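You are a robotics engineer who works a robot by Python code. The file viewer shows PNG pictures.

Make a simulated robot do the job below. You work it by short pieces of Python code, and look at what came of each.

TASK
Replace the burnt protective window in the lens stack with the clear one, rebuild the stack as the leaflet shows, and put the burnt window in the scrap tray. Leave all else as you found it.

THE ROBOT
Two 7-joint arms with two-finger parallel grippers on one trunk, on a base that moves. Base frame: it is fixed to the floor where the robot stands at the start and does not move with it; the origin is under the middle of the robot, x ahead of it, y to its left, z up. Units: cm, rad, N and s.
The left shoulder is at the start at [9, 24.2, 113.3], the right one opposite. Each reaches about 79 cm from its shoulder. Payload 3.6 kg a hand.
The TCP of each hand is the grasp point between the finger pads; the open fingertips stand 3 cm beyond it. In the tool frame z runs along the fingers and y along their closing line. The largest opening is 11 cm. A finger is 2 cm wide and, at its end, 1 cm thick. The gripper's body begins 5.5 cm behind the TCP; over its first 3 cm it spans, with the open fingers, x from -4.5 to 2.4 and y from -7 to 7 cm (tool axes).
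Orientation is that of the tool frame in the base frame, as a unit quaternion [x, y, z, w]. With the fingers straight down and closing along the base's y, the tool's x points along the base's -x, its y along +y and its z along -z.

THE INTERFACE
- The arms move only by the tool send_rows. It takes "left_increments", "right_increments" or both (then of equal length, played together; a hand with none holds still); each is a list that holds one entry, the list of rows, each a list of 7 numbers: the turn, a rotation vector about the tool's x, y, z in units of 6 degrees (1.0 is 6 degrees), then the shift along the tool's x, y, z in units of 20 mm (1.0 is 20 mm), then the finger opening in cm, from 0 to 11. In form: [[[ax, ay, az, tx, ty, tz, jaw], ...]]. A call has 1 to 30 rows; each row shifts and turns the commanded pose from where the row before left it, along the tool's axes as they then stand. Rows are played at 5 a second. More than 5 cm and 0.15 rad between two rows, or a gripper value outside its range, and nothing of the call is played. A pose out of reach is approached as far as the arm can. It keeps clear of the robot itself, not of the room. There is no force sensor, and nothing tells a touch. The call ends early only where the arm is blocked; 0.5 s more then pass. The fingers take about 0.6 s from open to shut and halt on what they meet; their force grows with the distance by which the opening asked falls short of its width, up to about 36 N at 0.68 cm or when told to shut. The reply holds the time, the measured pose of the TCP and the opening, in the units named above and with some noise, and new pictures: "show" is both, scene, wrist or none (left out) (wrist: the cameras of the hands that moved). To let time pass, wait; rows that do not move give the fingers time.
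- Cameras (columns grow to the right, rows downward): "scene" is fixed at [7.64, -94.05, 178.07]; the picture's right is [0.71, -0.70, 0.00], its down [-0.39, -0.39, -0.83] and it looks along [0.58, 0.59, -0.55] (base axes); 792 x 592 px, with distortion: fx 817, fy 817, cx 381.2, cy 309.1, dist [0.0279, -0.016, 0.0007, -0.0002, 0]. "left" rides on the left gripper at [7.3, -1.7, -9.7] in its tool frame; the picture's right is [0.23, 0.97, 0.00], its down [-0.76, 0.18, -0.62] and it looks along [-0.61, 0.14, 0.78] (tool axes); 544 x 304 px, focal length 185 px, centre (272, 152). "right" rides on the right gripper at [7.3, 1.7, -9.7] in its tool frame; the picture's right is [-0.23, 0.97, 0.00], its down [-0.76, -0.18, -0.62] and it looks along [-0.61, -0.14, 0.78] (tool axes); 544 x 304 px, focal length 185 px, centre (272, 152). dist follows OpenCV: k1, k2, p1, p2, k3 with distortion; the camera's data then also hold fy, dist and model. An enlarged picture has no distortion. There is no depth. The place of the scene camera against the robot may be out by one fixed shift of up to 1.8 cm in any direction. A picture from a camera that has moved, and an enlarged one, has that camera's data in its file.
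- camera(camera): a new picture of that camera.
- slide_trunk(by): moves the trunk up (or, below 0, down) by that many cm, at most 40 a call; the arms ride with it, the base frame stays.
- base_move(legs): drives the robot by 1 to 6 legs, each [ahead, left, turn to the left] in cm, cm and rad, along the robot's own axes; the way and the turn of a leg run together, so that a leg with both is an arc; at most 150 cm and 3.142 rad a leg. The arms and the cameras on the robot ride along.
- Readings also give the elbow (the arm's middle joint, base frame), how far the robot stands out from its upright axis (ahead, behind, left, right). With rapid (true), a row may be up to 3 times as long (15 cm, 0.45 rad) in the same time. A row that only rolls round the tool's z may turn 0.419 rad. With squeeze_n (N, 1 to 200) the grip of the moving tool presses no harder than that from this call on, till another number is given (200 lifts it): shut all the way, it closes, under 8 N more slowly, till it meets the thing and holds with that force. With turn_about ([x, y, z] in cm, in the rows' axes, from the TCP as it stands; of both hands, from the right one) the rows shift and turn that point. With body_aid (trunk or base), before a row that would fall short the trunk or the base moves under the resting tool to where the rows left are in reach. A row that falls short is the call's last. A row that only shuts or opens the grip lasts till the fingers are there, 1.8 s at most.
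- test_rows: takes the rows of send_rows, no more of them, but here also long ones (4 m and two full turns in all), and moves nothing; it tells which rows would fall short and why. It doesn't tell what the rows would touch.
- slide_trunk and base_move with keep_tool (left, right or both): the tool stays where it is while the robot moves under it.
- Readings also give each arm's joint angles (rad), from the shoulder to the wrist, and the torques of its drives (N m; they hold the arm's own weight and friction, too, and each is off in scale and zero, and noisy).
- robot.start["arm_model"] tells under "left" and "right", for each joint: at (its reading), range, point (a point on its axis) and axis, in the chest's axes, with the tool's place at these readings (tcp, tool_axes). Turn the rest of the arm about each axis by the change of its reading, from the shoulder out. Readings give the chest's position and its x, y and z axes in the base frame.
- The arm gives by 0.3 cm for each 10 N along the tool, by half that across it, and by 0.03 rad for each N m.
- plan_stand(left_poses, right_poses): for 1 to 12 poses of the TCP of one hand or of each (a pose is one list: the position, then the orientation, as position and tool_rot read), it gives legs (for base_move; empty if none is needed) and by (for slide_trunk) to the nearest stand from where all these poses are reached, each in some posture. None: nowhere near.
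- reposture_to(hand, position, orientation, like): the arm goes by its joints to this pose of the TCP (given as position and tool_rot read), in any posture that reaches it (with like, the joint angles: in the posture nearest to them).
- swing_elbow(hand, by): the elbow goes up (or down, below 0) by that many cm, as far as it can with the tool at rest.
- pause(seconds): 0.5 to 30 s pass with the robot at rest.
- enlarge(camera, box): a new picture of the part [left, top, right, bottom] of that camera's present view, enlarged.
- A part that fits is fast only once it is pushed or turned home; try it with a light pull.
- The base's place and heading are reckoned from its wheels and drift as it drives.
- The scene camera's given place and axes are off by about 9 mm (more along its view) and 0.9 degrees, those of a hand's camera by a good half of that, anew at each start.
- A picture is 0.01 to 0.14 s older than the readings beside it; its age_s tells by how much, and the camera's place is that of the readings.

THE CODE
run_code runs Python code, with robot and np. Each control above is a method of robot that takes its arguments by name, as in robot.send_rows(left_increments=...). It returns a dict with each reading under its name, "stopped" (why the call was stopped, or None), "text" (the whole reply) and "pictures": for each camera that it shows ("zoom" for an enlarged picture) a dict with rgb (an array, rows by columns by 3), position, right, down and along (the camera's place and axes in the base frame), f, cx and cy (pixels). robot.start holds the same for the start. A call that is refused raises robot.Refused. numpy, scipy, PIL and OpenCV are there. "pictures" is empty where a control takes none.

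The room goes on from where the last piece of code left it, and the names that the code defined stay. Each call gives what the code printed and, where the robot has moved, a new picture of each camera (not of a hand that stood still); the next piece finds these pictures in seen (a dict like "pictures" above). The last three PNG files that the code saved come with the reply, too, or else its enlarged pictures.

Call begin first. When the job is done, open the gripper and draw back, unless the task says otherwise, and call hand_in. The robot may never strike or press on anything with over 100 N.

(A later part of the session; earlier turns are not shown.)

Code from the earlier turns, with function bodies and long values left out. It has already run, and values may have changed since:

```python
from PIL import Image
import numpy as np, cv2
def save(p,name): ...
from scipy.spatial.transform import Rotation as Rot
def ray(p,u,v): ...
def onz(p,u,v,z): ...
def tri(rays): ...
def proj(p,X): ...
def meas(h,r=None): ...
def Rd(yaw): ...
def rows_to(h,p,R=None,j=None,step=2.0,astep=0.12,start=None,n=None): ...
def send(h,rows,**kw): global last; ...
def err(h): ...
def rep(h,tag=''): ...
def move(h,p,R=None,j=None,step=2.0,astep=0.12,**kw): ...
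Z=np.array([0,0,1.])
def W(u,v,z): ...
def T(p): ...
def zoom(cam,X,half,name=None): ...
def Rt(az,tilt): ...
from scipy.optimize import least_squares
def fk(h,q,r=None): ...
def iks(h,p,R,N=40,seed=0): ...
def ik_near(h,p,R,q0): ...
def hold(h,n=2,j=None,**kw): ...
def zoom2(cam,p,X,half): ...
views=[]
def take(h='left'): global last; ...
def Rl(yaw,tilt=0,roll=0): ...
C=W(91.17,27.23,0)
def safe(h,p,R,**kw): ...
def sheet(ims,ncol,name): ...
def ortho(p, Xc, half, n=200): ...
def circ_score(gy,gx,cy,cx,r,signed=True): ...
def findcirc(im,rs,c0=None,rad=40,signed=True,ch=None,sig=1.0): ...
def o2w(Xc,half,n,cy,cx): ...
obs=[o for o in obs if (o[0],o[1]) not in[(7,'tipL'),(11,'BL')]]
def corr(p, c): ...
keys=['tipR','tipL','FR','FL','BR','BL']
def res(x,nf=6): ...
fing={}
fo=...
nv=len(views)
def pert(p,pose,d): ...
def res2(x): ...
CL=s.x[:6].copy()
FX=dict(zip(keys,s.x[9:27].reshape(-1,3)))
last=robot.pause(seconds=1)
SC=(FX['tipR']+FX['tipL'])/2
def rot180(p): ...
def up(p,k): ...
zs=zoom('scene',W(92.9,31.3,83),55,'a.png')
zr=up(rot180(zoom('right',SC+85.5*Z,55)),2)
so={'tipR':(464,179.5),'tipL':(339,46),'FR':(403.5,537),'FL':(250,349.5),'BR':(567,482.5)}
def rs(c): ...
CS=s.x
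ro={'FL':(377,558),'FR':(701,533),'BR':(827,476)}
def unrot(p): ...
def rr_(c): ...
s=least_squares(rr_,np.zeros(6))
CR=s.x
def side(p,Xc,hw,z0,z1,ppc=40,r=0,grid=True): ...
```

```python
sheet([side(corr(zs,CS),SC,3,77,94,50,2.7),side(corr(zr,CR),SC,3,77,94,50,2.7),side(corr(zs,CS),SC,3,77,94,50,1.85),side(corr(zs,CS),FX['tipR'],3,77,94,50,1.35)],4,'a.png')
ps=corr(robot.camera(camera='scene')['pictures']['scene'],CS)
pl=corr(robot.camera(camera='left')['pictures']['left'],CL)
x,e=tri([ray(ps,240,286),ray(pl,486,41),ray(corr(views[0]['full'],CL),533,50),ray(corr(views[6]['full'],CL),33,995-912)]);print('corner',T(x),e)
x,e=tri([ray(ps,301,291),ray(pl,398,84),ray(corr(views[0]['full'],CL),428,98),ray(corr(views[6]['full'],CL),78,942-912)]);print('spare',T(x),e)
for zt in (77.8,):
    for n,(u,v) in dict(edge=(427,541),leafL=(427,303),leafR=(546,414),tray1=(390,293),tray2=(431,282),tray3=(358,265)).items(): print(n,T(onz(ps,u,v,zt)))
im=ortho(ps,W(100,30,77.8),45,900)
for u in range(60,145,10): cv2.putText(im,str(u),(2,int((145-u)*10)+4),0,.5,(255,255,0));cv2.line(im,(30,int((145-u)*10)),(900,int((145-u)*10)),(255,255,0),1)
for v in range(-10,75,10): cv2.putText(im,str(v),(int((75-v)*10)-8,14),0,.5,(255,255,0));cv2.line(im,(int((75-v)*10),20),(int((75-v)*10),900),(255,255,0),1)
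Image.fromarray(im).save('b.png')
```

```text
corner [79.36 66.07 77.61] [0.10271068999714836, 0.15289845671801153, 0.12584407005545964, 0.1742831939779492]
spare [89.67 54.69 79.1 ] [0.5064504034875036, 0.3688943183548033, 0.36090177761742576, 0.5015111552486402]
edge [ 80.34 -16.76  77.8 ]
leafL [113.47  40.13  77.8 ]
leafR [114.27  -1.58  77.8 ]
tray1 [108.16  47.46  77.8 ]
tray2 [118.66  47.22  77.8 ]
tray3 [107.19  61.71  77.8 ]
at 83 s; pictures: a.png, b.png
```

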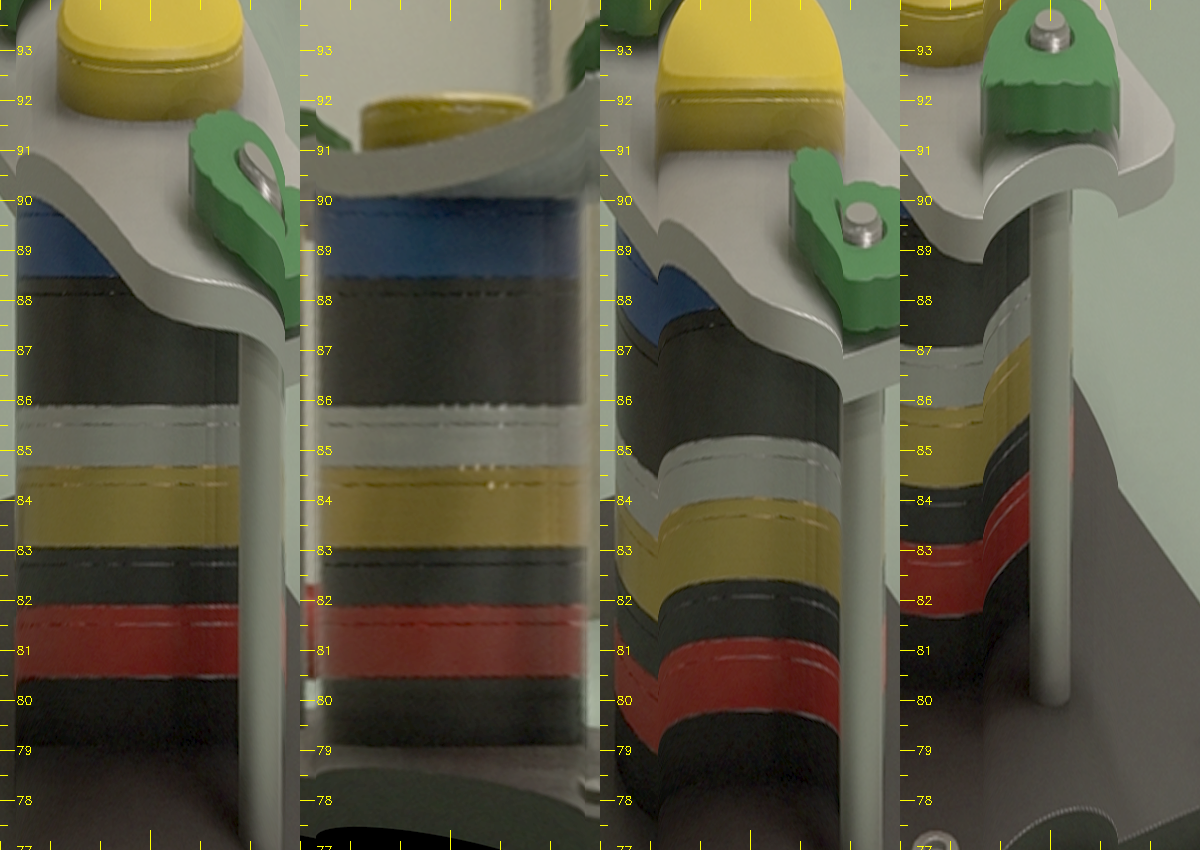

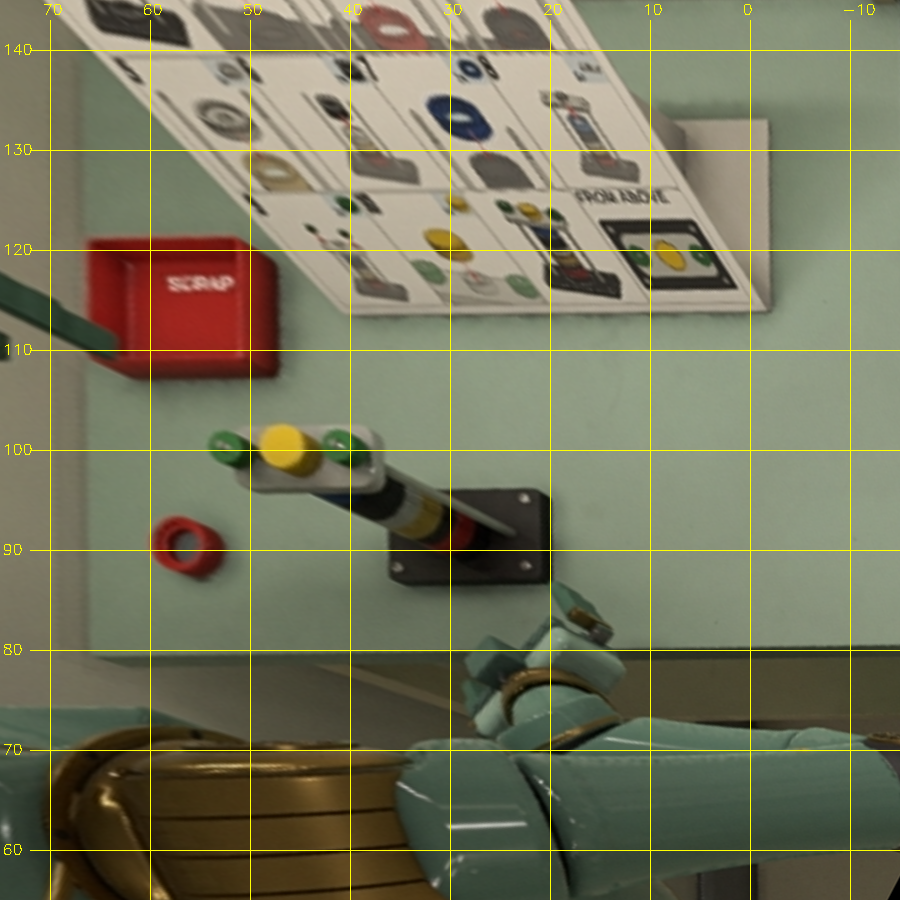

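```python
p0=corr(robot.start['pictures']['scene'],CS)
im=ortho(p0,W(70,60,0),45,900)
for u in range(30,115,10): cv2.putText(im,str(u),(2,int((115-u)*10)+4),0,.5,(255,255,0))
for v in range(20,105,5): cv2.putText(im,str(v),(int((105-v)*10)-8,14),0,.5,(255,255,0));cv2.line(im,(int((105-v)*10),20),(int((105-v)*10),900),(255,255,0),1)
Image.fromarray(im).save('a.png')
print(T([44.17,-2.27,0]),last['stands out'])
```

```text
[43.   10.37  0.  ] [53.3, 31.3, 49.9, 44.5]
at 83 s; pictures: a.png
```

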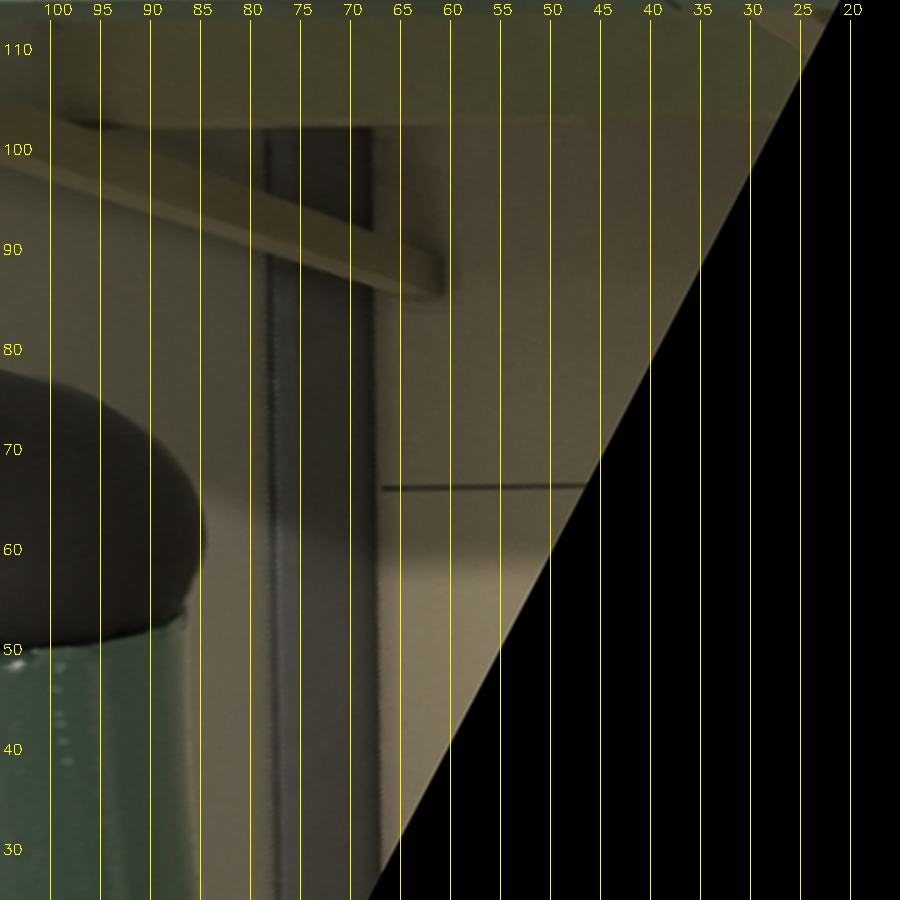

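```python
last=robot.base_move(legs=[[-1,-7,0]]);print(last['text'])
cmd={h:list(meas(h)) for h in('left','right')}
for (u,v,zz,az,ti) in [(76,13,86,0.85,1.15),(76,12,86,0.85,1.15),(76,11,86,0.85,1.15),(76,10,86,0.88,1.15),(75,11,86,0.88,1.15),(76,8,86,0.9,1.15)]:
    t=robot.test_rows(right_increments=[rows_to('right',W(u,v,zz),Rt(az,ti))]);R=Rt(az,ti)
    print((u,v,zz,az,ti),T(W(u,v,zz)+R.apply([7.3,1.7,-9.7])),t['text'][:150])
```

```text
time_s: 84.2
left_position: [92.67, -4.23, 106.12]
left_tool_rot: [0.144, 0.99, -0.001, 0.001]
left_grip_width: 7.02
left_joint angles: [2.039, 0.719, -1.908, 1.806, 2.313, -1.691, 1.546]
left_joint torques: [14.62, -1.89, 8.33, -1.25, 0.04, 0.04, 0.08]
left_elbow: [82.64, 23.03, 129.26]
right_position: [73.52, -15.49, 85.98]
right_tool_rot: [-0.234, 0.807, 0.148, 0.522]
right_grip_width: 11.02
right_joint angles: [0.504, 0.559, -1.445, 2.121, -0.201, -0.88, 1.229]
right_joint torques: [6.59, 0.12, 3.04, 6.08, -0.62, 0.35, 0.1]
right_elbow: [46.33, -50.91, 95.76]
trunk travel left (down, up): [-32.9, 43.4]
robot x, y, heading: [41.24, -9.42, -0.296]
stands out: [53.3, 31.5, 49.8, 44.5]
chest position: [45.36, -10.63, 121.68]
chest axes: [[0.9496, -0.2883, -0.1231], [0.2906, 0.9568, 0.0007], [0.1176, -0.0365, 0.9924]]
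(76, 13, 86, 0.85, 1.15) [66.91  5.23 83.3 ] every row is in reach
(76, 12, 86, 0.85, 1.15) [66.91  4.23 83.3 ] every row is in reach
(76, 11, 86, 0.85, 1.15) [66.91  3.23 83.3 ] every row is in reach
(76, 10, 86, 0.88, 1.15) [67.15  1.96 83.3 ] every row is in reach
(75, 11, 86, 0.88, 1.15) [66.15  2.96 83.3 ] every row is in reach
(76, 8, 86, 0.9, 1.15) [67.31 -0.21 83.3 ] every row is in reach
at 84 s; pictures: scene, right, left
```

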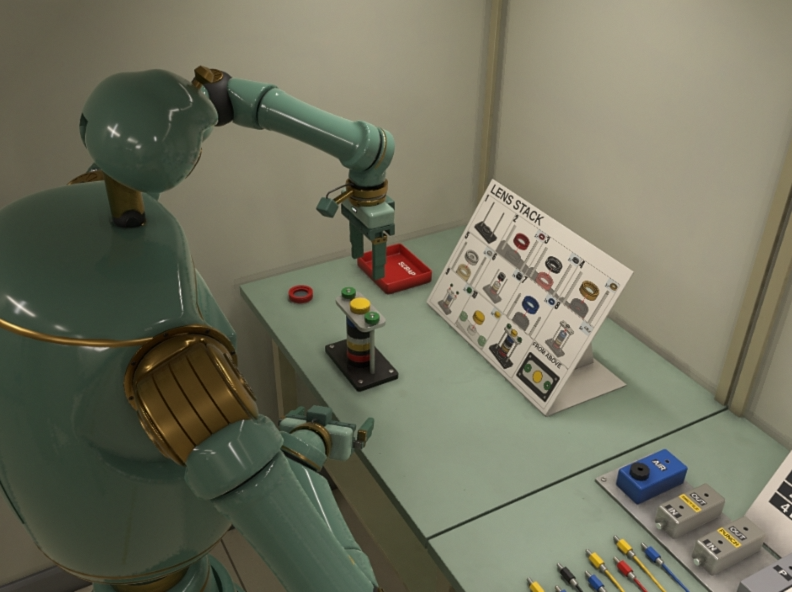

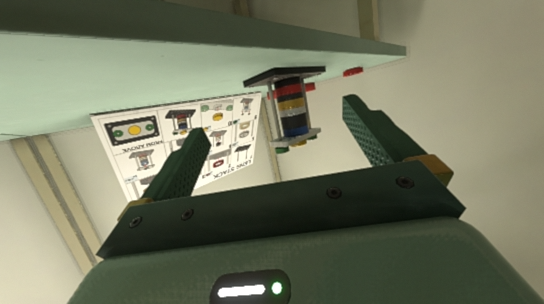

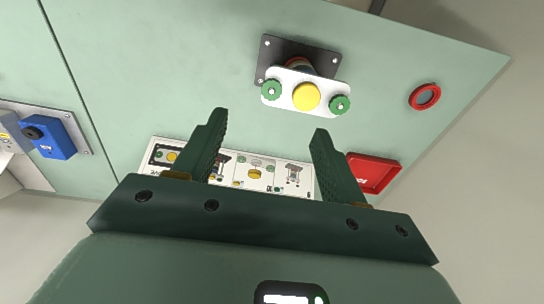

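```python
safe('right',W(75,12,86),Rt(0.85,1.17))
def detect(ks,FX_,half=1.2,rad=38):
    p=robot.camera(camera='left')['pictures']['left'];out=[]
    for k in ks:
        z_=zoom2('left',corr(p,CL),FX_[k],26)
        if z_ is None: continue
        z_=corr(z_,CL);im=ortho(z_,FX_[k],1.2,120)
        s,cy,cx,r=findcirc(im,[14.5,15,15.5] if 'tip' in k else [21,22],rad=rad,ch=0)
        if s>0.38: out.append((k,z_,o2w(FX_[k],1.2,120,cy,cx),s))
    return out
allo=[]
for (du,dv,zz,yaw) in [(0,0,100,0),(0,0,100,-1.57),(0,0,100,-2.9),(0,0,99,-1.4),(0,0,99,1.0),(0,0,99,0)]:
    safe('left',SC+W(du,dv,zz),Rl(yaw),j=7);last=robot.pause(seconds=.6);rep('left')
    o=detect(keys,FX);allo+=o
    print([(k,tuple(T(X-FX[k])[:2])) for k,_,X,s in o])
```

```text
left pos [94.75, 0.01, 99.87] err [-0.07 -0.22 -0.13] [-0.003 -0.004  0.001] w 7.02 q [ 1.9   0.83 -1.92  1.79  2.14 -1.6   1.41] elb [82.32, 25.71, 125.04]
[('tipR', (np.float64(0.06), np.float64(-0.02))), ('tipL', (np.float64(0.06), np.float64(0.01))), ('FR', (np.float64(0.05), np.float64(-0.02))), ('FL', (np.float64(0.06), np.float64(0.01)))]
 left pos [94.74, 0.22, 99.96] err [-0.08 -0.01 -0.04] [0.002 0.001 0.005] w 7.02 q [ 1.71  0.85 -1.66  1.78  2.12 -1.8  -0.07] elb [82.53, 26.28, 121.31]
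[('tipR', (np.float64(0.1), np.float64(0.03))), ('tipL', (np.float64(0.11), np.float64(-0.01))), ('FL', (np.float64(0.14), np.float64(-0.02))), ('BL', (np.float64(0.12), np.float64(-0.03)))]
 left pos [94.77, 0.25, 99.98] err [-0.05  0.02 -0.02] [-0.    -0.002  0.   ] w 7.02 q [ 1.57  0.86 -1.48  1.79  2.12 -1.93 -1.34] elb [82.22, 26.37, 118.72]
[('tipR', (np.float64(0.0), np.float64(-0.07))), ('tipL', (np.float64(-0.01), np.float64(-0.07))), ('BR', (np.float64(0.02), np.float64(-0.09))), ('BL', (np.float64(0.02), np.float64(-0.07)))]
 left pos [94.88, 0.12, 98.8] err [ 0.06 -0.11 -0.2 ] [-0.003  0.     0.001] w 7.02 q [ 1.7   0.85 -1.69  1.78  2.09 -1.76  0.08] elb [82.49, 26.16, 121.12]
[('tipR', (np.float64(0.01), np.float64(0.18))), ('tipL', (np.float64(0.02), np.float64(0.11))), ('FR', (np.float64(0.04), np.float64(0.15))), ('FL', (np.float64(0.05), np.float64(0.11))), ('BL', (np.float64(0.02), np.float64(0.11)))]
 left pos [94.95, 0.19, 98.89] err [ 0.13 -0.04 -0.11] [0.002 0.005 0.003] w 7.02 q [ 1.95  0.79 -2.04  1.77  2.14 -1.5   2.36] elb [82.58, 24.67, 126.62]
[('tipR', (np.float64(-0.01), np.float64(0.12))), ('tipL', (np.float64(0.0), np.float64(0.16))), ('FR', (np.float64(-0.05), np.float64(0.09))), ('FL', (np.float64(-0.03), np.float64(0.14))), ('BR', (np.float64(-0.03), np.float64(0.08)))]
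 left pos [94.88, 0.08, 98.97] err [ 0.06 -0.15 -0.03] [0.001 0.004 0.005] w 7.02 q [ 1.86  0.82 -1.9   1.78  2.12 -1.6   1.41] elb [82.51, 25.38, 124.15]
[('tipR', (np.float64(-0.02), np.float64(0.1))), ('tipL', (np.float64(0.01), np.float64(0.12))), ('FR', (np.float64(-0.03), np.float64(0.13))), ('FL', (np.float64(0.01), np.float64(0.15)))]
at 106 s; pictures: scene, right, left, 326_zoom.png, 327_zoom.png, 328_zoom.png
```

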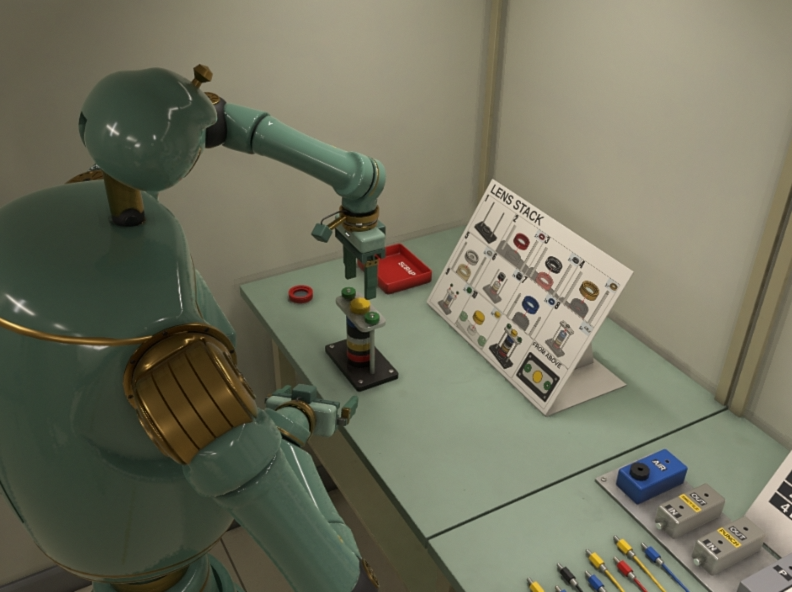

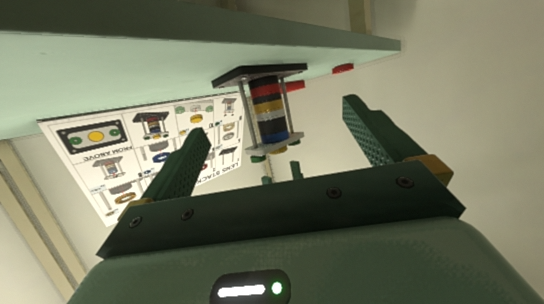

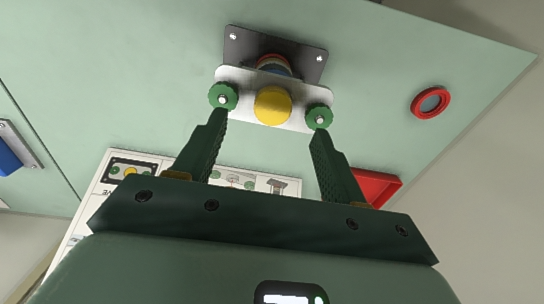

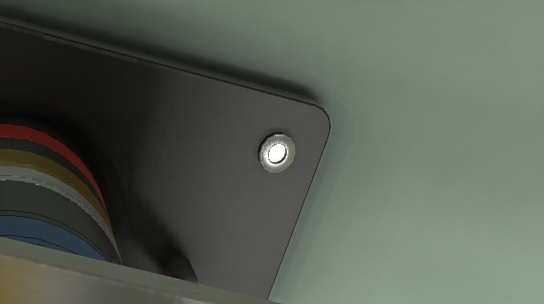

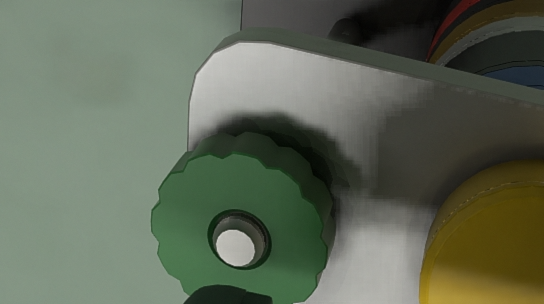

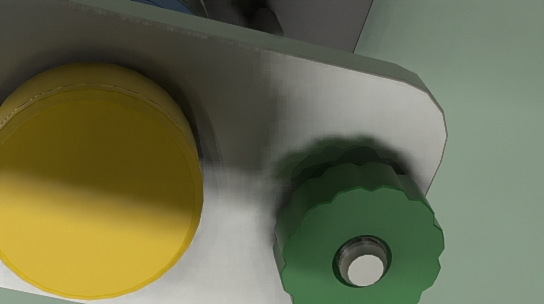

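```python
for k in FX: FX[k]=FX[k]+W(0.03,0.05,0)
SC=(FX['tipR']+FX['tipL'])/2;SC[2]=0
def rs(c):
    p=corr(zs,c);return np.r_[np.concatenate([proj(p,FX[k])-np.array(uv)-.5 for k,uv in so.items()]),c[:3]/3,c[3:]/.02]
CS=least_squares(rs,np.zeros(6)).x
Y0=0.0135
YR=Y0-np.pi/2
def Rdn(yaw): return Rl(yaw)
def goto(p,R=None,tol=0.06,n=5,j=None,step=2.0,**kw):
    global last
    h='left';p=np.array(p,float);R=cmd[h][1] if R is None else R
    move(h,p,R,j=j,step=step,**kw);hold(h,2)
    for i in range(n):
        e=p-meas(h)[0]
        if np.linalg.norm(e)<tol*1.4: break
        move(h,cmd[h][0]+0.7*e,R);hold(h,2)
    return np.round(T(meas(h)[0])-T(p),2)
def zc(cam,X,half):
    c={'scene':CS,'left':CL,'right':CR}[cam]
    p=corr(robot.camera(camera=cam)['pictures'][cam],c)
    return corr(zoom2(cam,p,X,half),c)
def gam(im,g=0.65): return (255*(np.asarray(im)/255)**g).astype(np.uint8)
def look(X,hs=50,hl=45,hr=32,name='a.png',XL=None):
    global Ls,Ll,Lr
    Ls=zc('scene',X,hs);Ll=zc('left',X if XL is None else XL,hl);Lr=zc('right',X,hr)
    S=np.zeros((608,792+544,3),np.uint8);a=gam(Ls['rgb']);S[:a.shape[0],:a.shape[1]]=a
    a=gam(Ll['rgb'],.8);S[:a.shape[0],792:792+a.shape[1]]=a;a=gam(Lr['rgb'][::-1,::-1]);S[304:304+a.shape[0],792:792+a.shape[1]]=a
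    Image.fromarray(S).save(name)
safe('left',SC+97*Z,Rdn(YR),j=5.2)
print(goto(SC+96.5*Z,Rdn(YR)));rep('left')
look(SC+92*Z)
zr=up(rot180(zoom('right',SC+85.5*Z,55)),2);save(zr,'b.png')
```

```text
[-0.06  0.    0.17]
 left pos [94.8, 0.28, 96.67] err [ 0.01 -0.14 -0.05] [0.005 0.004 0.004] w 5.2 q [ 1.63  0.85 -1.67  1.77  2.03 -1.73 -0.09] elb [82.69, 26.12, 119.84]
at 115 s; pictures: scene, left, a.png, b.png
```

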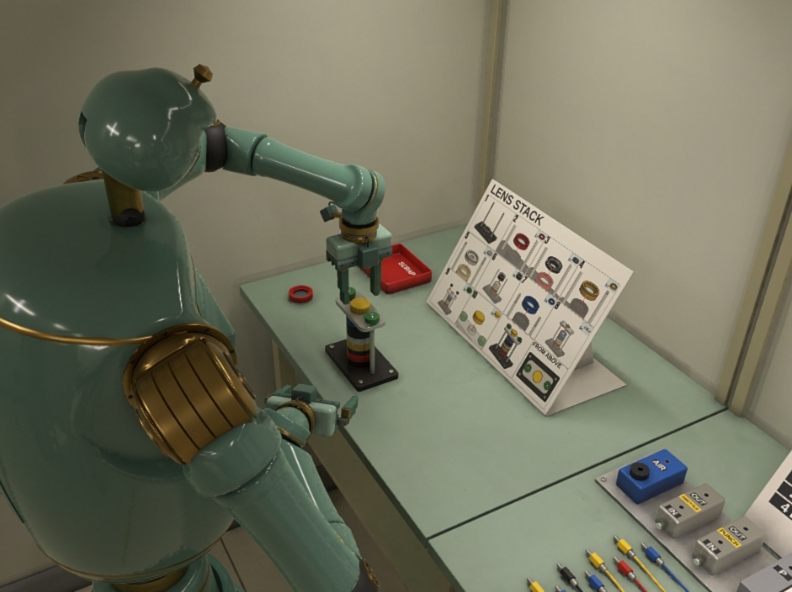

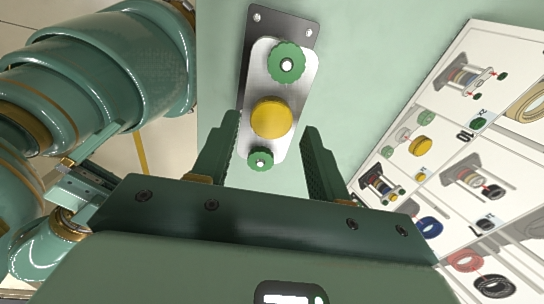

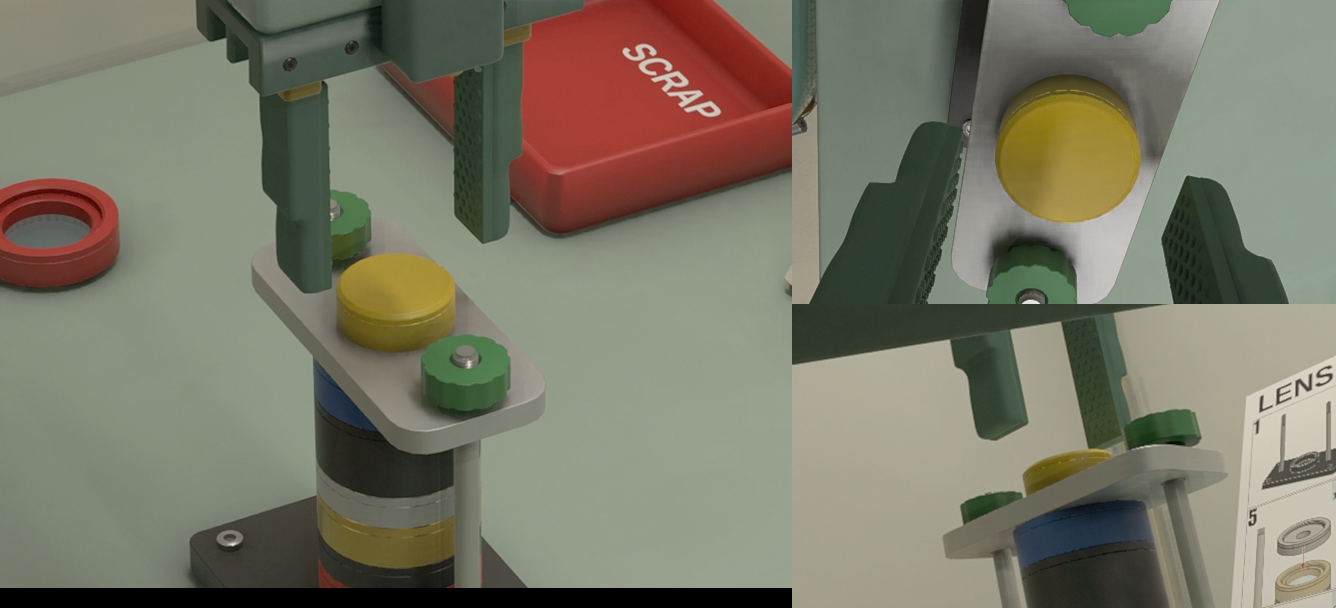

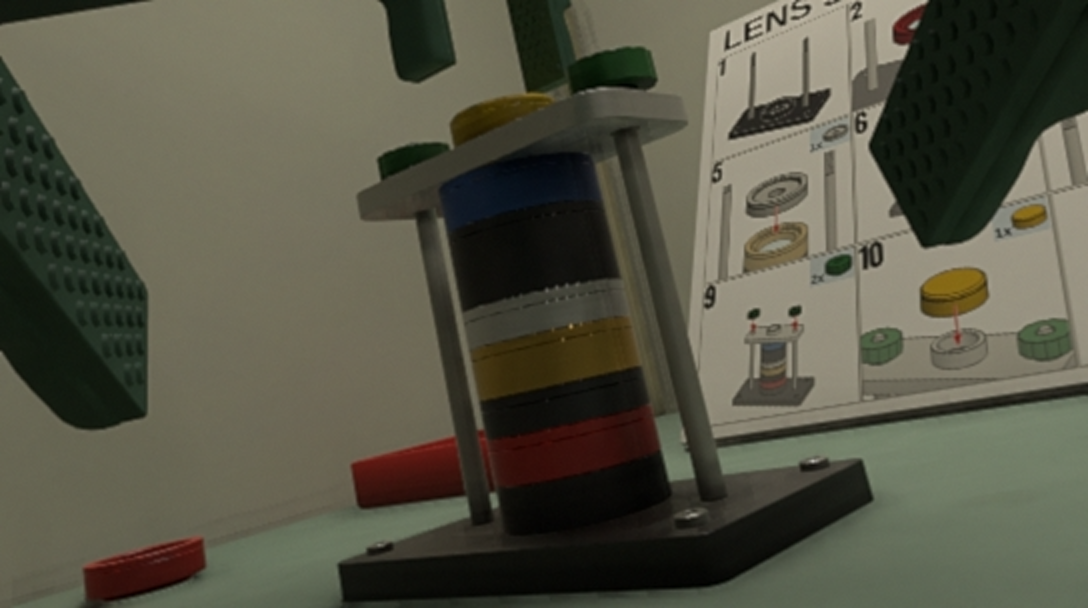

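```python
ro={'FL':(379,547),'FR':(689,516),'BR':(814,463)}
def rr_(c):
    p=corr(unrot_full(zr),c)
def fitR(zr,ro,rods):
    def f(c):
        p=corr(zr,c);out=list(np.concatenate([proj(p,FX[k])-np.array(uv) for k,uv in ro.items()])/1.5)
        for k,pts in rods:
            a=proj(p,FX[k]);b=proj(p,FX[k]-13*Z);n=np.array([a[1]-b[1],b[0]-a[0]]);n/=np.linalg.norm(n)
            out+=[(np.array(x)-a)@n/1.5 for x in pts]
        return np.r_[out,c[:3]/.4,c[3:]/.008]
    s=least_squares(f,np.zeros(6));print(np.round(s.x,4),np.round(s.fun,1));return s.x
c=fitR(zr,ro,(('tipR',[(626,133),(712,497)]),('tipL',[(427,213),(481,520)])))
CR=c*np.array([-1,-1,1,-1,-1,1])   # back from the upside-down picture's axes
def where(ks=None,verbose=False):
    o=detect(ks or keys,FX,rad=25);pose=meas('left')
    def f(d):
        out=[]
        for k,z_,X,s in o:
            p=pert(z_,(pose[0]-[0,0,19],),d);dd=(FX[k]-p['position'])@p['along']
            out+=list((proj(p,FX[k])-proj(z_,X))/p['f']*dd/(0.012 if 'tip' in k else 0.025))
        return np.r_[out,d[:3]/.1,d[3:]/.002]
    s=least_squares(f,np.zeros(6),loss='soft_l1')
    if verbose: print([x[0] for x in o],np.round(s.x,3),np.round(s.fun[:-6],1))
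    return pose[0]+s.x[:3]
p=SC+96.5*Z
for d in ([0,0,0],[0,0,0],[.1,0,0],[.2,0,0],[.2,.1,0],[.2,.2,0],[0,0,0],[0,0,.5],[0,0,0],[0,0,.5],[0,0,0]):
    move('left',p+W(*d));hold('left',3);w=where(['tipR','tipL','FL','BL'])
    print(d,'read',T(meas('left')[0]-p),'seen',T(w-p),last['left_joint angles'],last['chest position'])
save(Ll,'a.png')
```

```text
[ 0.2376 -0.1162 -0.5513  0.0044 -0.0081 -0.0009] [-0.5 -0.6  0.5  0.3 -0.4  0.3 -0.   0.8 -1.   0.4  0.6 -0.3 -1.4  0.6
 -1.  -0.1]
[0, 0, 0] read [-0.04 -0.26 -0.1 ] seen [-0.04 -0.24 -0.16] [1.625, 0.84, -1.67, 1.761, 2.028, -1.724, -0.091] [45.45, -10.38, 121.63]
[0, 0, 0] read [-0.04 -0.26 -0.11] seen [-0.05 -0.25 -0.17] [1.625, 0.84, -1.672, 1.761, 2.028, -1.724, -0.091] [45.45, -10.39, 121.63]
[0.1, 0, 0] read [ 0.24 -0.1  -0.04] seen [ 0.13 -0.02 -0.04] [1.625, 0.838, -1.67, 1.758, 2.028, -1.724, -0.094] [45.45, -10.39, 121.63]
[0.2, 0, 0] read [ 0.25 -0.17 -0.12] seen [ 0.25 -0.02 -0.01] [1.623, 0.834, -1.67, 1.751, 2.028, -1.724, -0.096] [45.45, -10.38, 121.63]
[0.2, 0.1, 0] read [ 0.11 -0.12 -0.18] seen [ 0.16 -0.1  -0.19] [1.625, 0.836, -1.67, 1.754, 2.028, -1.726, -0.096] [45.45, -10.39, 121.63]
[0.2, 0.2, 0] read [ 0.29 -0.11 -0.23] seen [ 0.24 -0.07 -0.33] [1.623, 0.84, -1.67, 1.754, 2.026, -1.724, -0.099] [45.45, -10.39, 121.63]
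[0, 0, 0] read [ 0.01 -0.18 -0.13] seen [ 0.   -0.12 -0.12] [1.625, 0.84, -1.67, 1.763, 2.026, -1.726, -0.089] [45.45, -10.38, 121.63]
[0, 0, 0.5] read [-0.05 -0.14  0.4 ] seen [-0.02 -0.02  0.42] [1.635, 0.843, -1.67, 1.766, 2.04, -1.735, -0.086] [45.45, -10.39, 121.63]
[0, 0, 0] read [ 0.05 -0.26 -0.2 ] seen [ 0.12 -0.2  -0.15] [1.625, 0.84, -1.67, 1.763, 2.026, -1.726, -0.089] [45.45, -10.39, 121.63]
[0, 0, 0.5] read [-0.   -0.15  0.35] seen [ 0.05 -0.07  0.43] [1.634, 0.84, -1.669, 1.763, 2.04, -1.737, -0.086] [45.45, -10.38, 121.63]
[0, 0, 0] read [-0.03 -0.31 -0.05] seen [-0.07 -0.25  0.01] [1.625, 0.84, -1.669, 1.763, 2.028, -1.728, -0.087] [45.45, -10.38, 121.63]
at 128 s; pictures: scene, a.png
```

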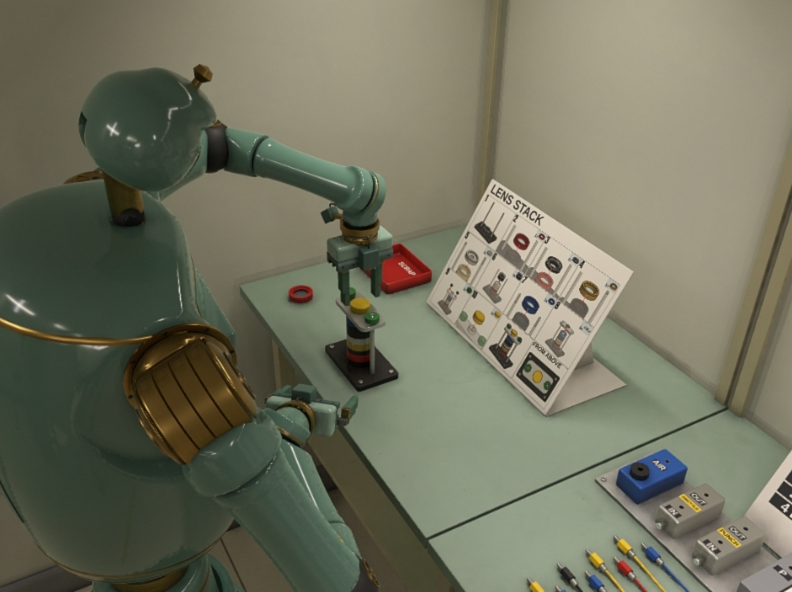

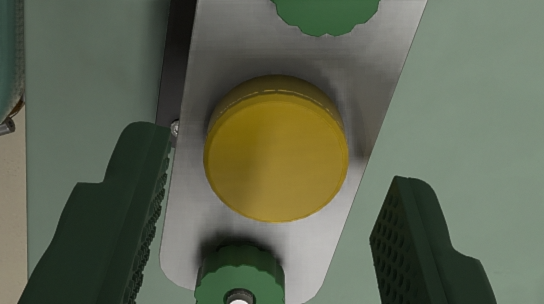

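```python
offs=[];rots=[]
for v in views:
    p,R=v['pose'];f=v['full']
    A=Rot.from_matrix(np.array([f['right'],f['down'],f['along']]).T)
    offs.append(R.inv().apply(np.array(f['position'])-p));rots.append(R.inv()*A)
    z_=v['z']['tipR']
    print(np.round(offs[-1],2),np.round((rots[-1]*rots[0].inv()).as_rotvec(),4),np.round(np.array(z_['position'])-f['position'],2))
print(np.mean(offs,0),np.std(offs,0))
p=SC+96.5*Z
for d in ([0,0,0],[.1,0,0],[.2,0,0],[.2,.1,0],[.2,.2,0],[0,0,0],[0,0,.5],[0,0,0],[0,0,.5],[0,0,0]):
    move('left',p+W(*d));hold('left',3);w=where(['tipR','tipL','FL','BL'])
    f=robot.camera(camera='left')['pictures']['left'];pm,R=meas('left')
    A=Rot.from_matrix(np.array([f['right'],f['down'],f['along']]).T);Rc=A*Rot.concatenate(rots).mean().inv()
    pc=np.array(f['position'])-Rc.apply(np.mean(offs,0))
    print(d,'read',T(pm-p),'cam',T(pc-p),'seen',T(w-pm+pc-p),'fk',T(fk('left',last['left_joint angles'])[0]-p))
save(Ll,'a.png')
```

```text
[ 7.21 -1.61 -9.68] [0. 0. 0.] [0. 0. 0.]
[ 7.16 -1.69 -9.71] [ 0.0021  0.0009 -0.0016] [0. 0. 0.]
[ 7.21 -1.6  -9.6 ] [0.0002 0.0023 0.0008] [0. 0. 0.]
[ 7.24 -1.69 -9.79] [ 0.0023  0.0019 -0.0036] [0. 0. 0.]
[ 7.3  -1.81 -9.6 ] [-0.0017  0.0014 -0.0008] [0. 0. 0.]
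[ 7.32 -1.74 -9.5 ] [-0.001   0.0021 -0.001 ] [0. 0. 0.]
[ 7.49 -1.61 -9.66] [0.0018 0.0002 0.0009] [0. 0. 0.]
[ 7.3  -1.66 -9.79] [-0.001   0.0025 -0.0022] [0. 0. 0.]
[ 7.12 -1.83 -9.64] [ 0.0028 -0.0003 -0.0034] [0. 0. 0.]
[ 7.41 -1.74 -9.89] [0.0014 0.0019 0.0005] [0. 0. 0.]
[ 7.23 -1.65 -9.72] [0.0025 0.0013 0.0012] [0. 0. 0.]
[ 7.26 -1.67 -9.8 ] [ 0.0014 -0.0003  0.0016] [0. 0. 0.]
[ 7.12 -1.71 -9.57] [-0.0005  0.0017  0.0025] [0. 0. 0.]
[ 7.34 -1.57 -9.74] [ 0.0001 -0.0007 -0.0022] [0. 0. 0.]
[ 7.16 -1.65 -9.71] [0.0012 0.0011 0.0012] [0. 0. 0.]
[ 7.25662894 -1.6820605  -9.69319852] [0.1024648  0.0715854  0.09832498]
[0, 0, 0] read [-0.03 -0.31 -0.04] cam [ 0.01 -0.18 -0.13] seen [-0.03 -0.13 -0.07] fk [-0.05 -0.14 -0.07]
[0.1, 0, 0] read [ 0.15 -0.2   0.12] cam [ 0.14 -0.11 -0.02] seen [ 0.1  -0.11 -0.02] fk [ 0.03 -0.13 -0.08]
[0.2, 0, 0] read [ 0.15 -0.11 -0.13] cam [ 0.16 -0.15 -0.02] seen [ 0.16 -0.08 -0.09] fk [ 0.11 -0.12 -0.17]
[0.2, 0.1, 0] read [ 0.24 -0.   -0.23] cam [ 0.21  0.02 -0.13] seen [ 0.2   0.07 -0.09] fk [ 0.18  0.09 -0.12]
[0.2, 0.2, 0] read [0.19 0.18 0.  ] cam [ 0.01  0.16 -0.11] seen [ 0.2   0.22 -0.04] fk [ 0.15  0.22 -0.11]
[0, 0, 0] read [ 0.01 -0.09 -0.06] cam [ 0.06 -0.12 -0.13] seen [ 0.01  0.   -0.1 ] fk [-0.05 -0.04 -0.16]
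[0, 0, 0.5] read [ 0.   -0.03  0.43] cam [ 0.05 -0.02  0.35] seen [0.02 0.05 0.4 ] fk [-0.03  0.04  0.37]
[0, 0, 0] read [-0.02 -0.11 -0.05] cam [ 0.17 -0.19 -0.03] seen [ 0.01 -0.03 -0.04] fk [-0.02 -0.05 -0.1 ]
[0, 0, 0.5] read [ 0.07 -0.11  0.47] cam [-0.04 -0.12  0.51] seen [-0.02 -0.04  0.41] fk [-0.06 -0.07  0.37]
[0, 0, 0] read [-0.02 -0.15 -0.13] cam [ 0.02 -0.06 -0.13] seen [-0.07 -0.06 -0.1 ] fk [-0.08 -0.14 -0.09]
at 141 s; pictures: scene, a.png
```

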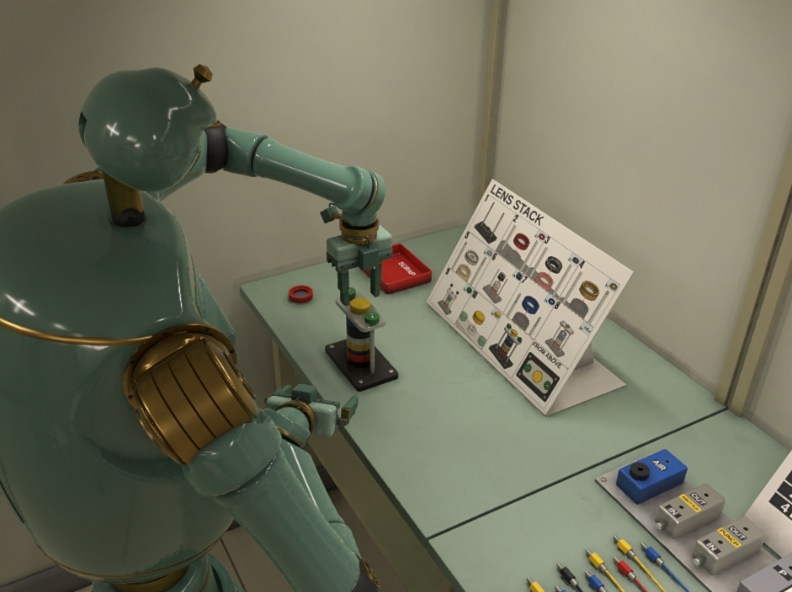

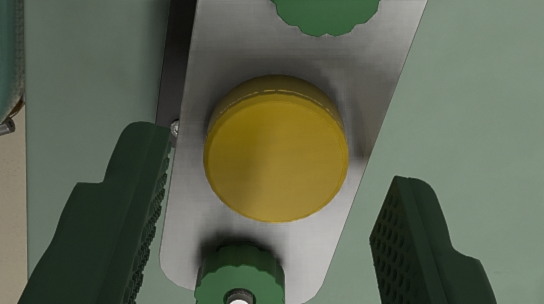

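```python
OFF0=np.mean(offs,0);ROT0=Rot.concatenate(rots).mean()
def campose(f):
    A=Rot.from_matrix(np.array([f['right'],f['down'],f['along']]).T);Rc=A*ROT0.inv()
    return np.array(f['position'])-Rc.apply(OFF0),Rc
def avgpose(a,b): return (a[0]+b[0])/2,Rot.concatenate([a[1],b[1]]).mean()
def mount(pic,pose,M):
    q=dict(pic);q['position']=pose[0]+pose[1].apply(M[:3])
    q['right'],q['down'],q['along']=(pose[1]*ROT0*Rot.from_rotvec(M[3:6])).as_matrix().T
    return q
def dpose(pose,d): return pose[0]+d[:3],Rot.from_rotvec(d[3:])*pose[1]
vp=[avgpose(v['pose'],campose(v['full'])) for v in views]
I0=(np.zeros(3),Rot.identity())
def res3(x):
    M=x[:6];hw,dd,zt=x[6:9];X=dict(zip(keys,x[9:27].reshape(-1,3)));D=x[27:].reshape(-1,6);out=[]
    P_=[dpose(vp[i],D[i]) for i in range(nv)]
    for i,k,uv in obs:
        p=mount(views[i]['z'][k],P_[i],M);d=(X[k]-p['position'])@p['along']
        out+=list((proj(p,X[k])-uv)/p['f']*d/(0.008 if 'tip' in k else 0.02))
    for w,sx,sy,u,v in fo:
        zz,ww,p0,R=fing[w];p=mount(zz,I0,M)
        out+=list((proj(p,[sx*hw,sy*(ww/2+dd),zt])*1.5-[u+.5,v+.5])/2.0)
    out+=[(hw-1)/.05,(zt-3)/.05]+list((M[:3]-OFF0)/.4)+list(M[3:]/.008)+list((D/[.05,.05,.05,.0012,.0012,.0012]).ravel())
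    out+=[(X['tipR'][2]-X['tipL'][2])/.01]+[(X[k][2]-X['FR'][2])/.01 for k in('FL','BR','BL')]
    return np.array(out)
s=least_squares(res3,np.r_[OFF0+ROT0.apply(CL[:3]),CL[3:],1,.1,3,np.concatenate([FX[k] for k in keys]),np.zeros(6*nv)],loss='soft_l1')
print(np.round(s.x[:9],4),s.fun.std(),'was',OFF0+ROT0.apply(CL[:3]))
ML=s.x[:6].copy();FX0=dict(zip(keys,s.x[9:27].reshape(-1,3)))
for k in keys: print(k,T(FX0[k]))
print(np.round(s.x[27:].reshape(-1,6).std(0),4))
print(np.round(np.sqrt(np.diag(np.linalg.inv(s.jac.T@s.jac)))[:12],4))
print(np.round(s.fun[2*len(obs):2*len(obs)+20],1))
```

```text
[ 7.74500e+00 -1.79320e+00 -1.00521e+01  0.00000e+00  2.10000e-03
 -6.00000e-04  9.45400e-01  9.39000e-02  2.98060e+00] 0.4905068983407927 was [  7.75097819  -1.72569894 -10.00438386]
tipR [90.89 22.29 92.71]
tipL [90.77 31.91 92.71]
FR [87.6  20.75 79.35]
FL [87.44 33.38 79.35]
BR [94.22 20.83 79.35]
BL [94.06 33.46 79.35]
[0.0438 0.0376 0.031  0.0004 0.0003 0.0004]
[0.0427 0.0238 0.0866 0.001  0.0014 0.0016 0.0168 0.0192 0.0495 0.0225
 0.0284 0.0564]
[-0.5  0.2 -0.3 -0.7  0.1 -0.1 -0.4 -0.2  0.1  0.  -0.4 -0.2 -2.2  3.6
  0.2 -0.4 -0.1  0.1  0.2 -0.7]
at 141 s; pictures: none, as the robot has not moved
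```

```python
FX={k:FX0[k]+W(0.03,0.05,0) for k in keys}
SC=(FX['tipR']+FX['tipL'])/2;SC[2]=0
CS=least_squares(rs,np.zeros(6)).x
c=fitR(zr,ro,(('tipR',[(626,133),(712,497)]),('tipL',[(427,213),(481,520)])))
RC=corr(zr,c);RC={'position':RC['position'],'right':-RC['right'],'down':-RC['down'],'along':RC['along']}
def lfull():
    f=robot.camera(camera='left')['pictures']['left'];pose=avgpose(meas('left'),campose(f))
    return mount(f,pose,ML),pose
def lzoom(f,pose,X,half):
    z_=zoom2('left',f,X,half)
    return None if z_ is None else mount(z_,pose,ML)
def where(ks=None,verbose=False,rad=20):
    f,pose=lfull();o=[]
    for k in (ks or keys):
        z_=lzoom(f,pose,FX[k],26)
        if z_ is None: continue
        im=ortho(z_,FX[k],1.2,120)
        s,cy,cx,r=findcirc(im,[14.5,15,15.5] if 'tip' in k else [21,22],rad=rad,ch=0)
        if s>0.38: o.append((k,z_,proj(z_,o2w(FX[k],1.2,120,cy,cx))))
    def g(d):
        out=[];P_=dpose(pose,d)
        for k,z_,uv in o:
            p=mount(z_,P_,ML);dd=(FX[k]-p['position'])@p['along']
            out+=list((proj(p,FX[k])-uv)/p['f']*dd/(0.01 if 'tip' in k else 0.025))
        return np.r_[out,d[:3]/.06,d[3:]/.0012]
    s=least_squares(g,np.zeros(6),loss='soft_l1')
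    if verbose: print([x[0] for x in o],np.round(s.x,3),np.round(s.fun[:-6],1))
    return dpose(pose,s.x)
def zc(cam,X,half):
    if cam=='left':
        f,pose=lfull();return lzoom(f,pose,X,half)
    f=robot.camera(camera=cam)['pictures'][cam]
    fix=(lambda p:corr(p,CS)) if cam=='scene' else (lambda p:{**p,**RC})
    z_=zoom2(cam,fix(f),X,half)
    if z_ is None: return fix(f)
    return fix(z_)
def servo(p,R=None,tol=0.05,n=4,ks=None,step=1.5,j=None,verbose=True):
    p=np.array(p,float);R=cmd['left'][1] if R is None else R
    move('left',p+BI,R,step=step,j=j);hold('left',3)
    for i in range(n+1):
        P_=where(ks);e=p-P_[0]
        if np.abs(T(e)).max()<=tol or i==n: break
        move('left',cmd['left'][0]+0.85*e,R);hold('left',3)
    BI[:]=cmd['left'][0]-P_[0]
    if verbose: print('servo',i,'at',T(P_[0]),'err',T(-e),'rot',np.round((P_[1]*R.inv()).as_rotvec(),3),'bias',T(BI))
    return P_
BI=np.zeros(3)
P_=servo(SC+96*Z,Rdn(YR));where(verbose=True)
look(SC+92*Z)
sheet([side(Ls,SC,3,89,95,80,1.85),side(Ls,FX['tipR'],3,89,95,80,1.35),side(Lr,FX['tipR'],3,89,95,80,1.35)],3,'b.png')
```

```text
[ 0.2293 -0.181  -0.5423  0.0049 -0.0077 -0.001 ] [-0.5 -0.6  0.4  0.3 -0.4  0.3 -0.   0.8 -0.9  0.4  0.6 -0.5 -1.4  0.6
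 -1.  -0.1]
servo 4 at [90.81 27.13 95.97] err [-0.05 -0.02 -0.03] rot [0.004 0.004 0.002] bias [0.05 0.11 0.04]
['tipR', 'tipL', 'FL', 'BL'] [ 0.056  0.035  0.028 -0.     0.     0.001] [ 0.5  0.3 -0.2 -0.3 -0.2 -0.1 -0.1  0.1]
at 147 s; pictures: scene, left, a.png, b.png
```

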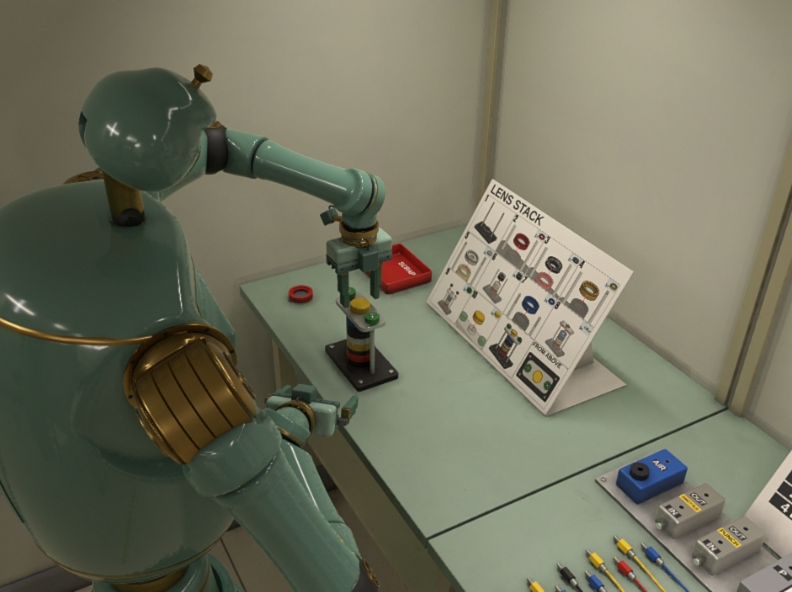

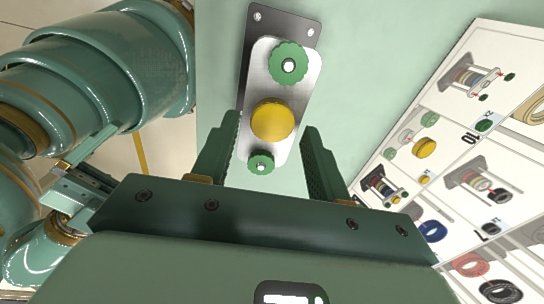

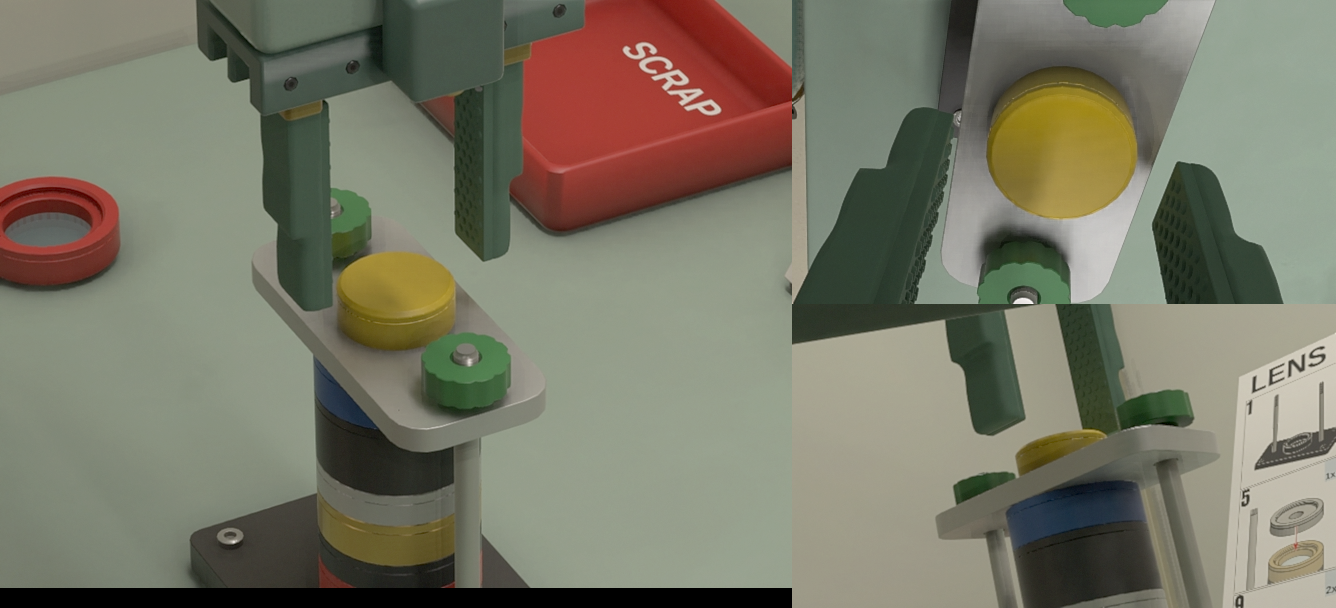

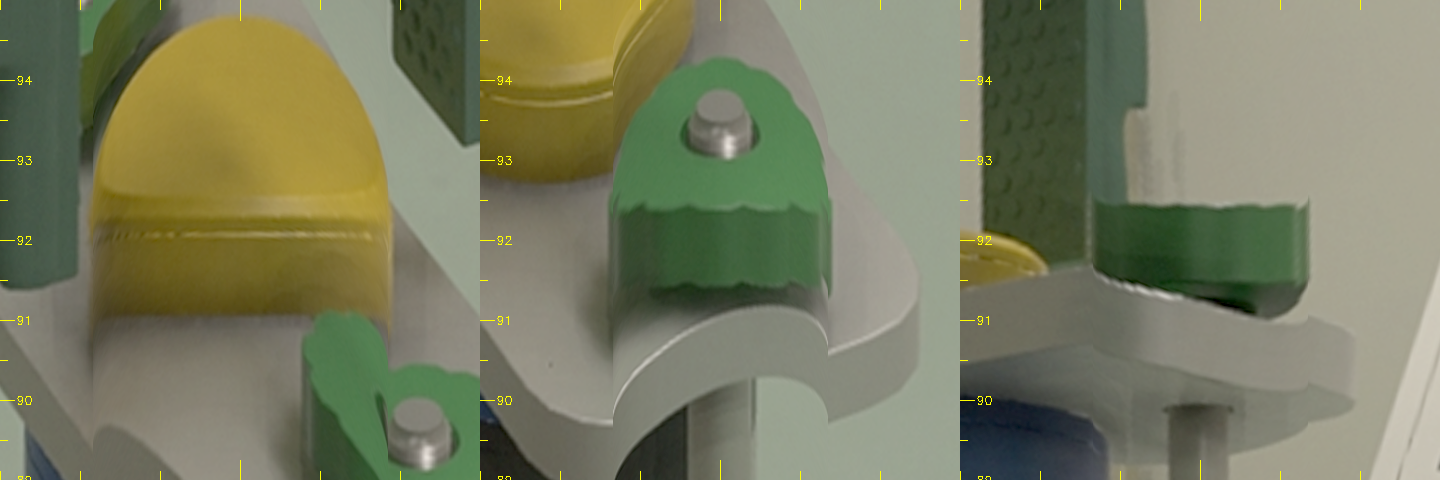

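```python
def grip(j=0,f=20,n=1):
    global last
    send('left',[[0,0,0,0,0,0,j]],squeeze_n=f);hold('left',4)
    return last['left_grip_width']
def tq(n=3):
    global last
    out=[]
    for i in range(n):
        hold('left',1);out.append(last['left_joint torques'])
    return np.round(np.mean(out,0),2)
P_=servo(SC+94.3*Z,Rdn(YR),step=0.8)
print('w',grip(0,20),T(where()[0]),tq())
look(SC+92*Z,name='a.png')
p=cmd['left'][0].copy()
for dz in (0.2,0.4):
    move('left',p+dz*Z);hold('left',2);print(dz,T(where()[0]),last['left_grip_width'],tq())
look(SC+92*Z,name='b.png')
```

```text
servo 4 at [90.92 27.22 94.26] err [ 0.06  0.08 -0.04] rot [0.003 0.003 0.002] bias [-0.08  0.06  0.12]
w 3.73 [90.87 27.21 94.25] [15.7   0.08  9.59  0.48 -0.31  0.    0.05]
0.2 [90.91 27.22 94.5 ] 3.73 [14.53 -0.12  8.7   0.82  0.    0.06  0.05]
0.4 [90.92 27.26 94.72] 3.73 [14.53 -0.04  8.58  0.91  0.02  0.06  0.06]
at 159 s; pictures: scene, left, a.png, b.png
```

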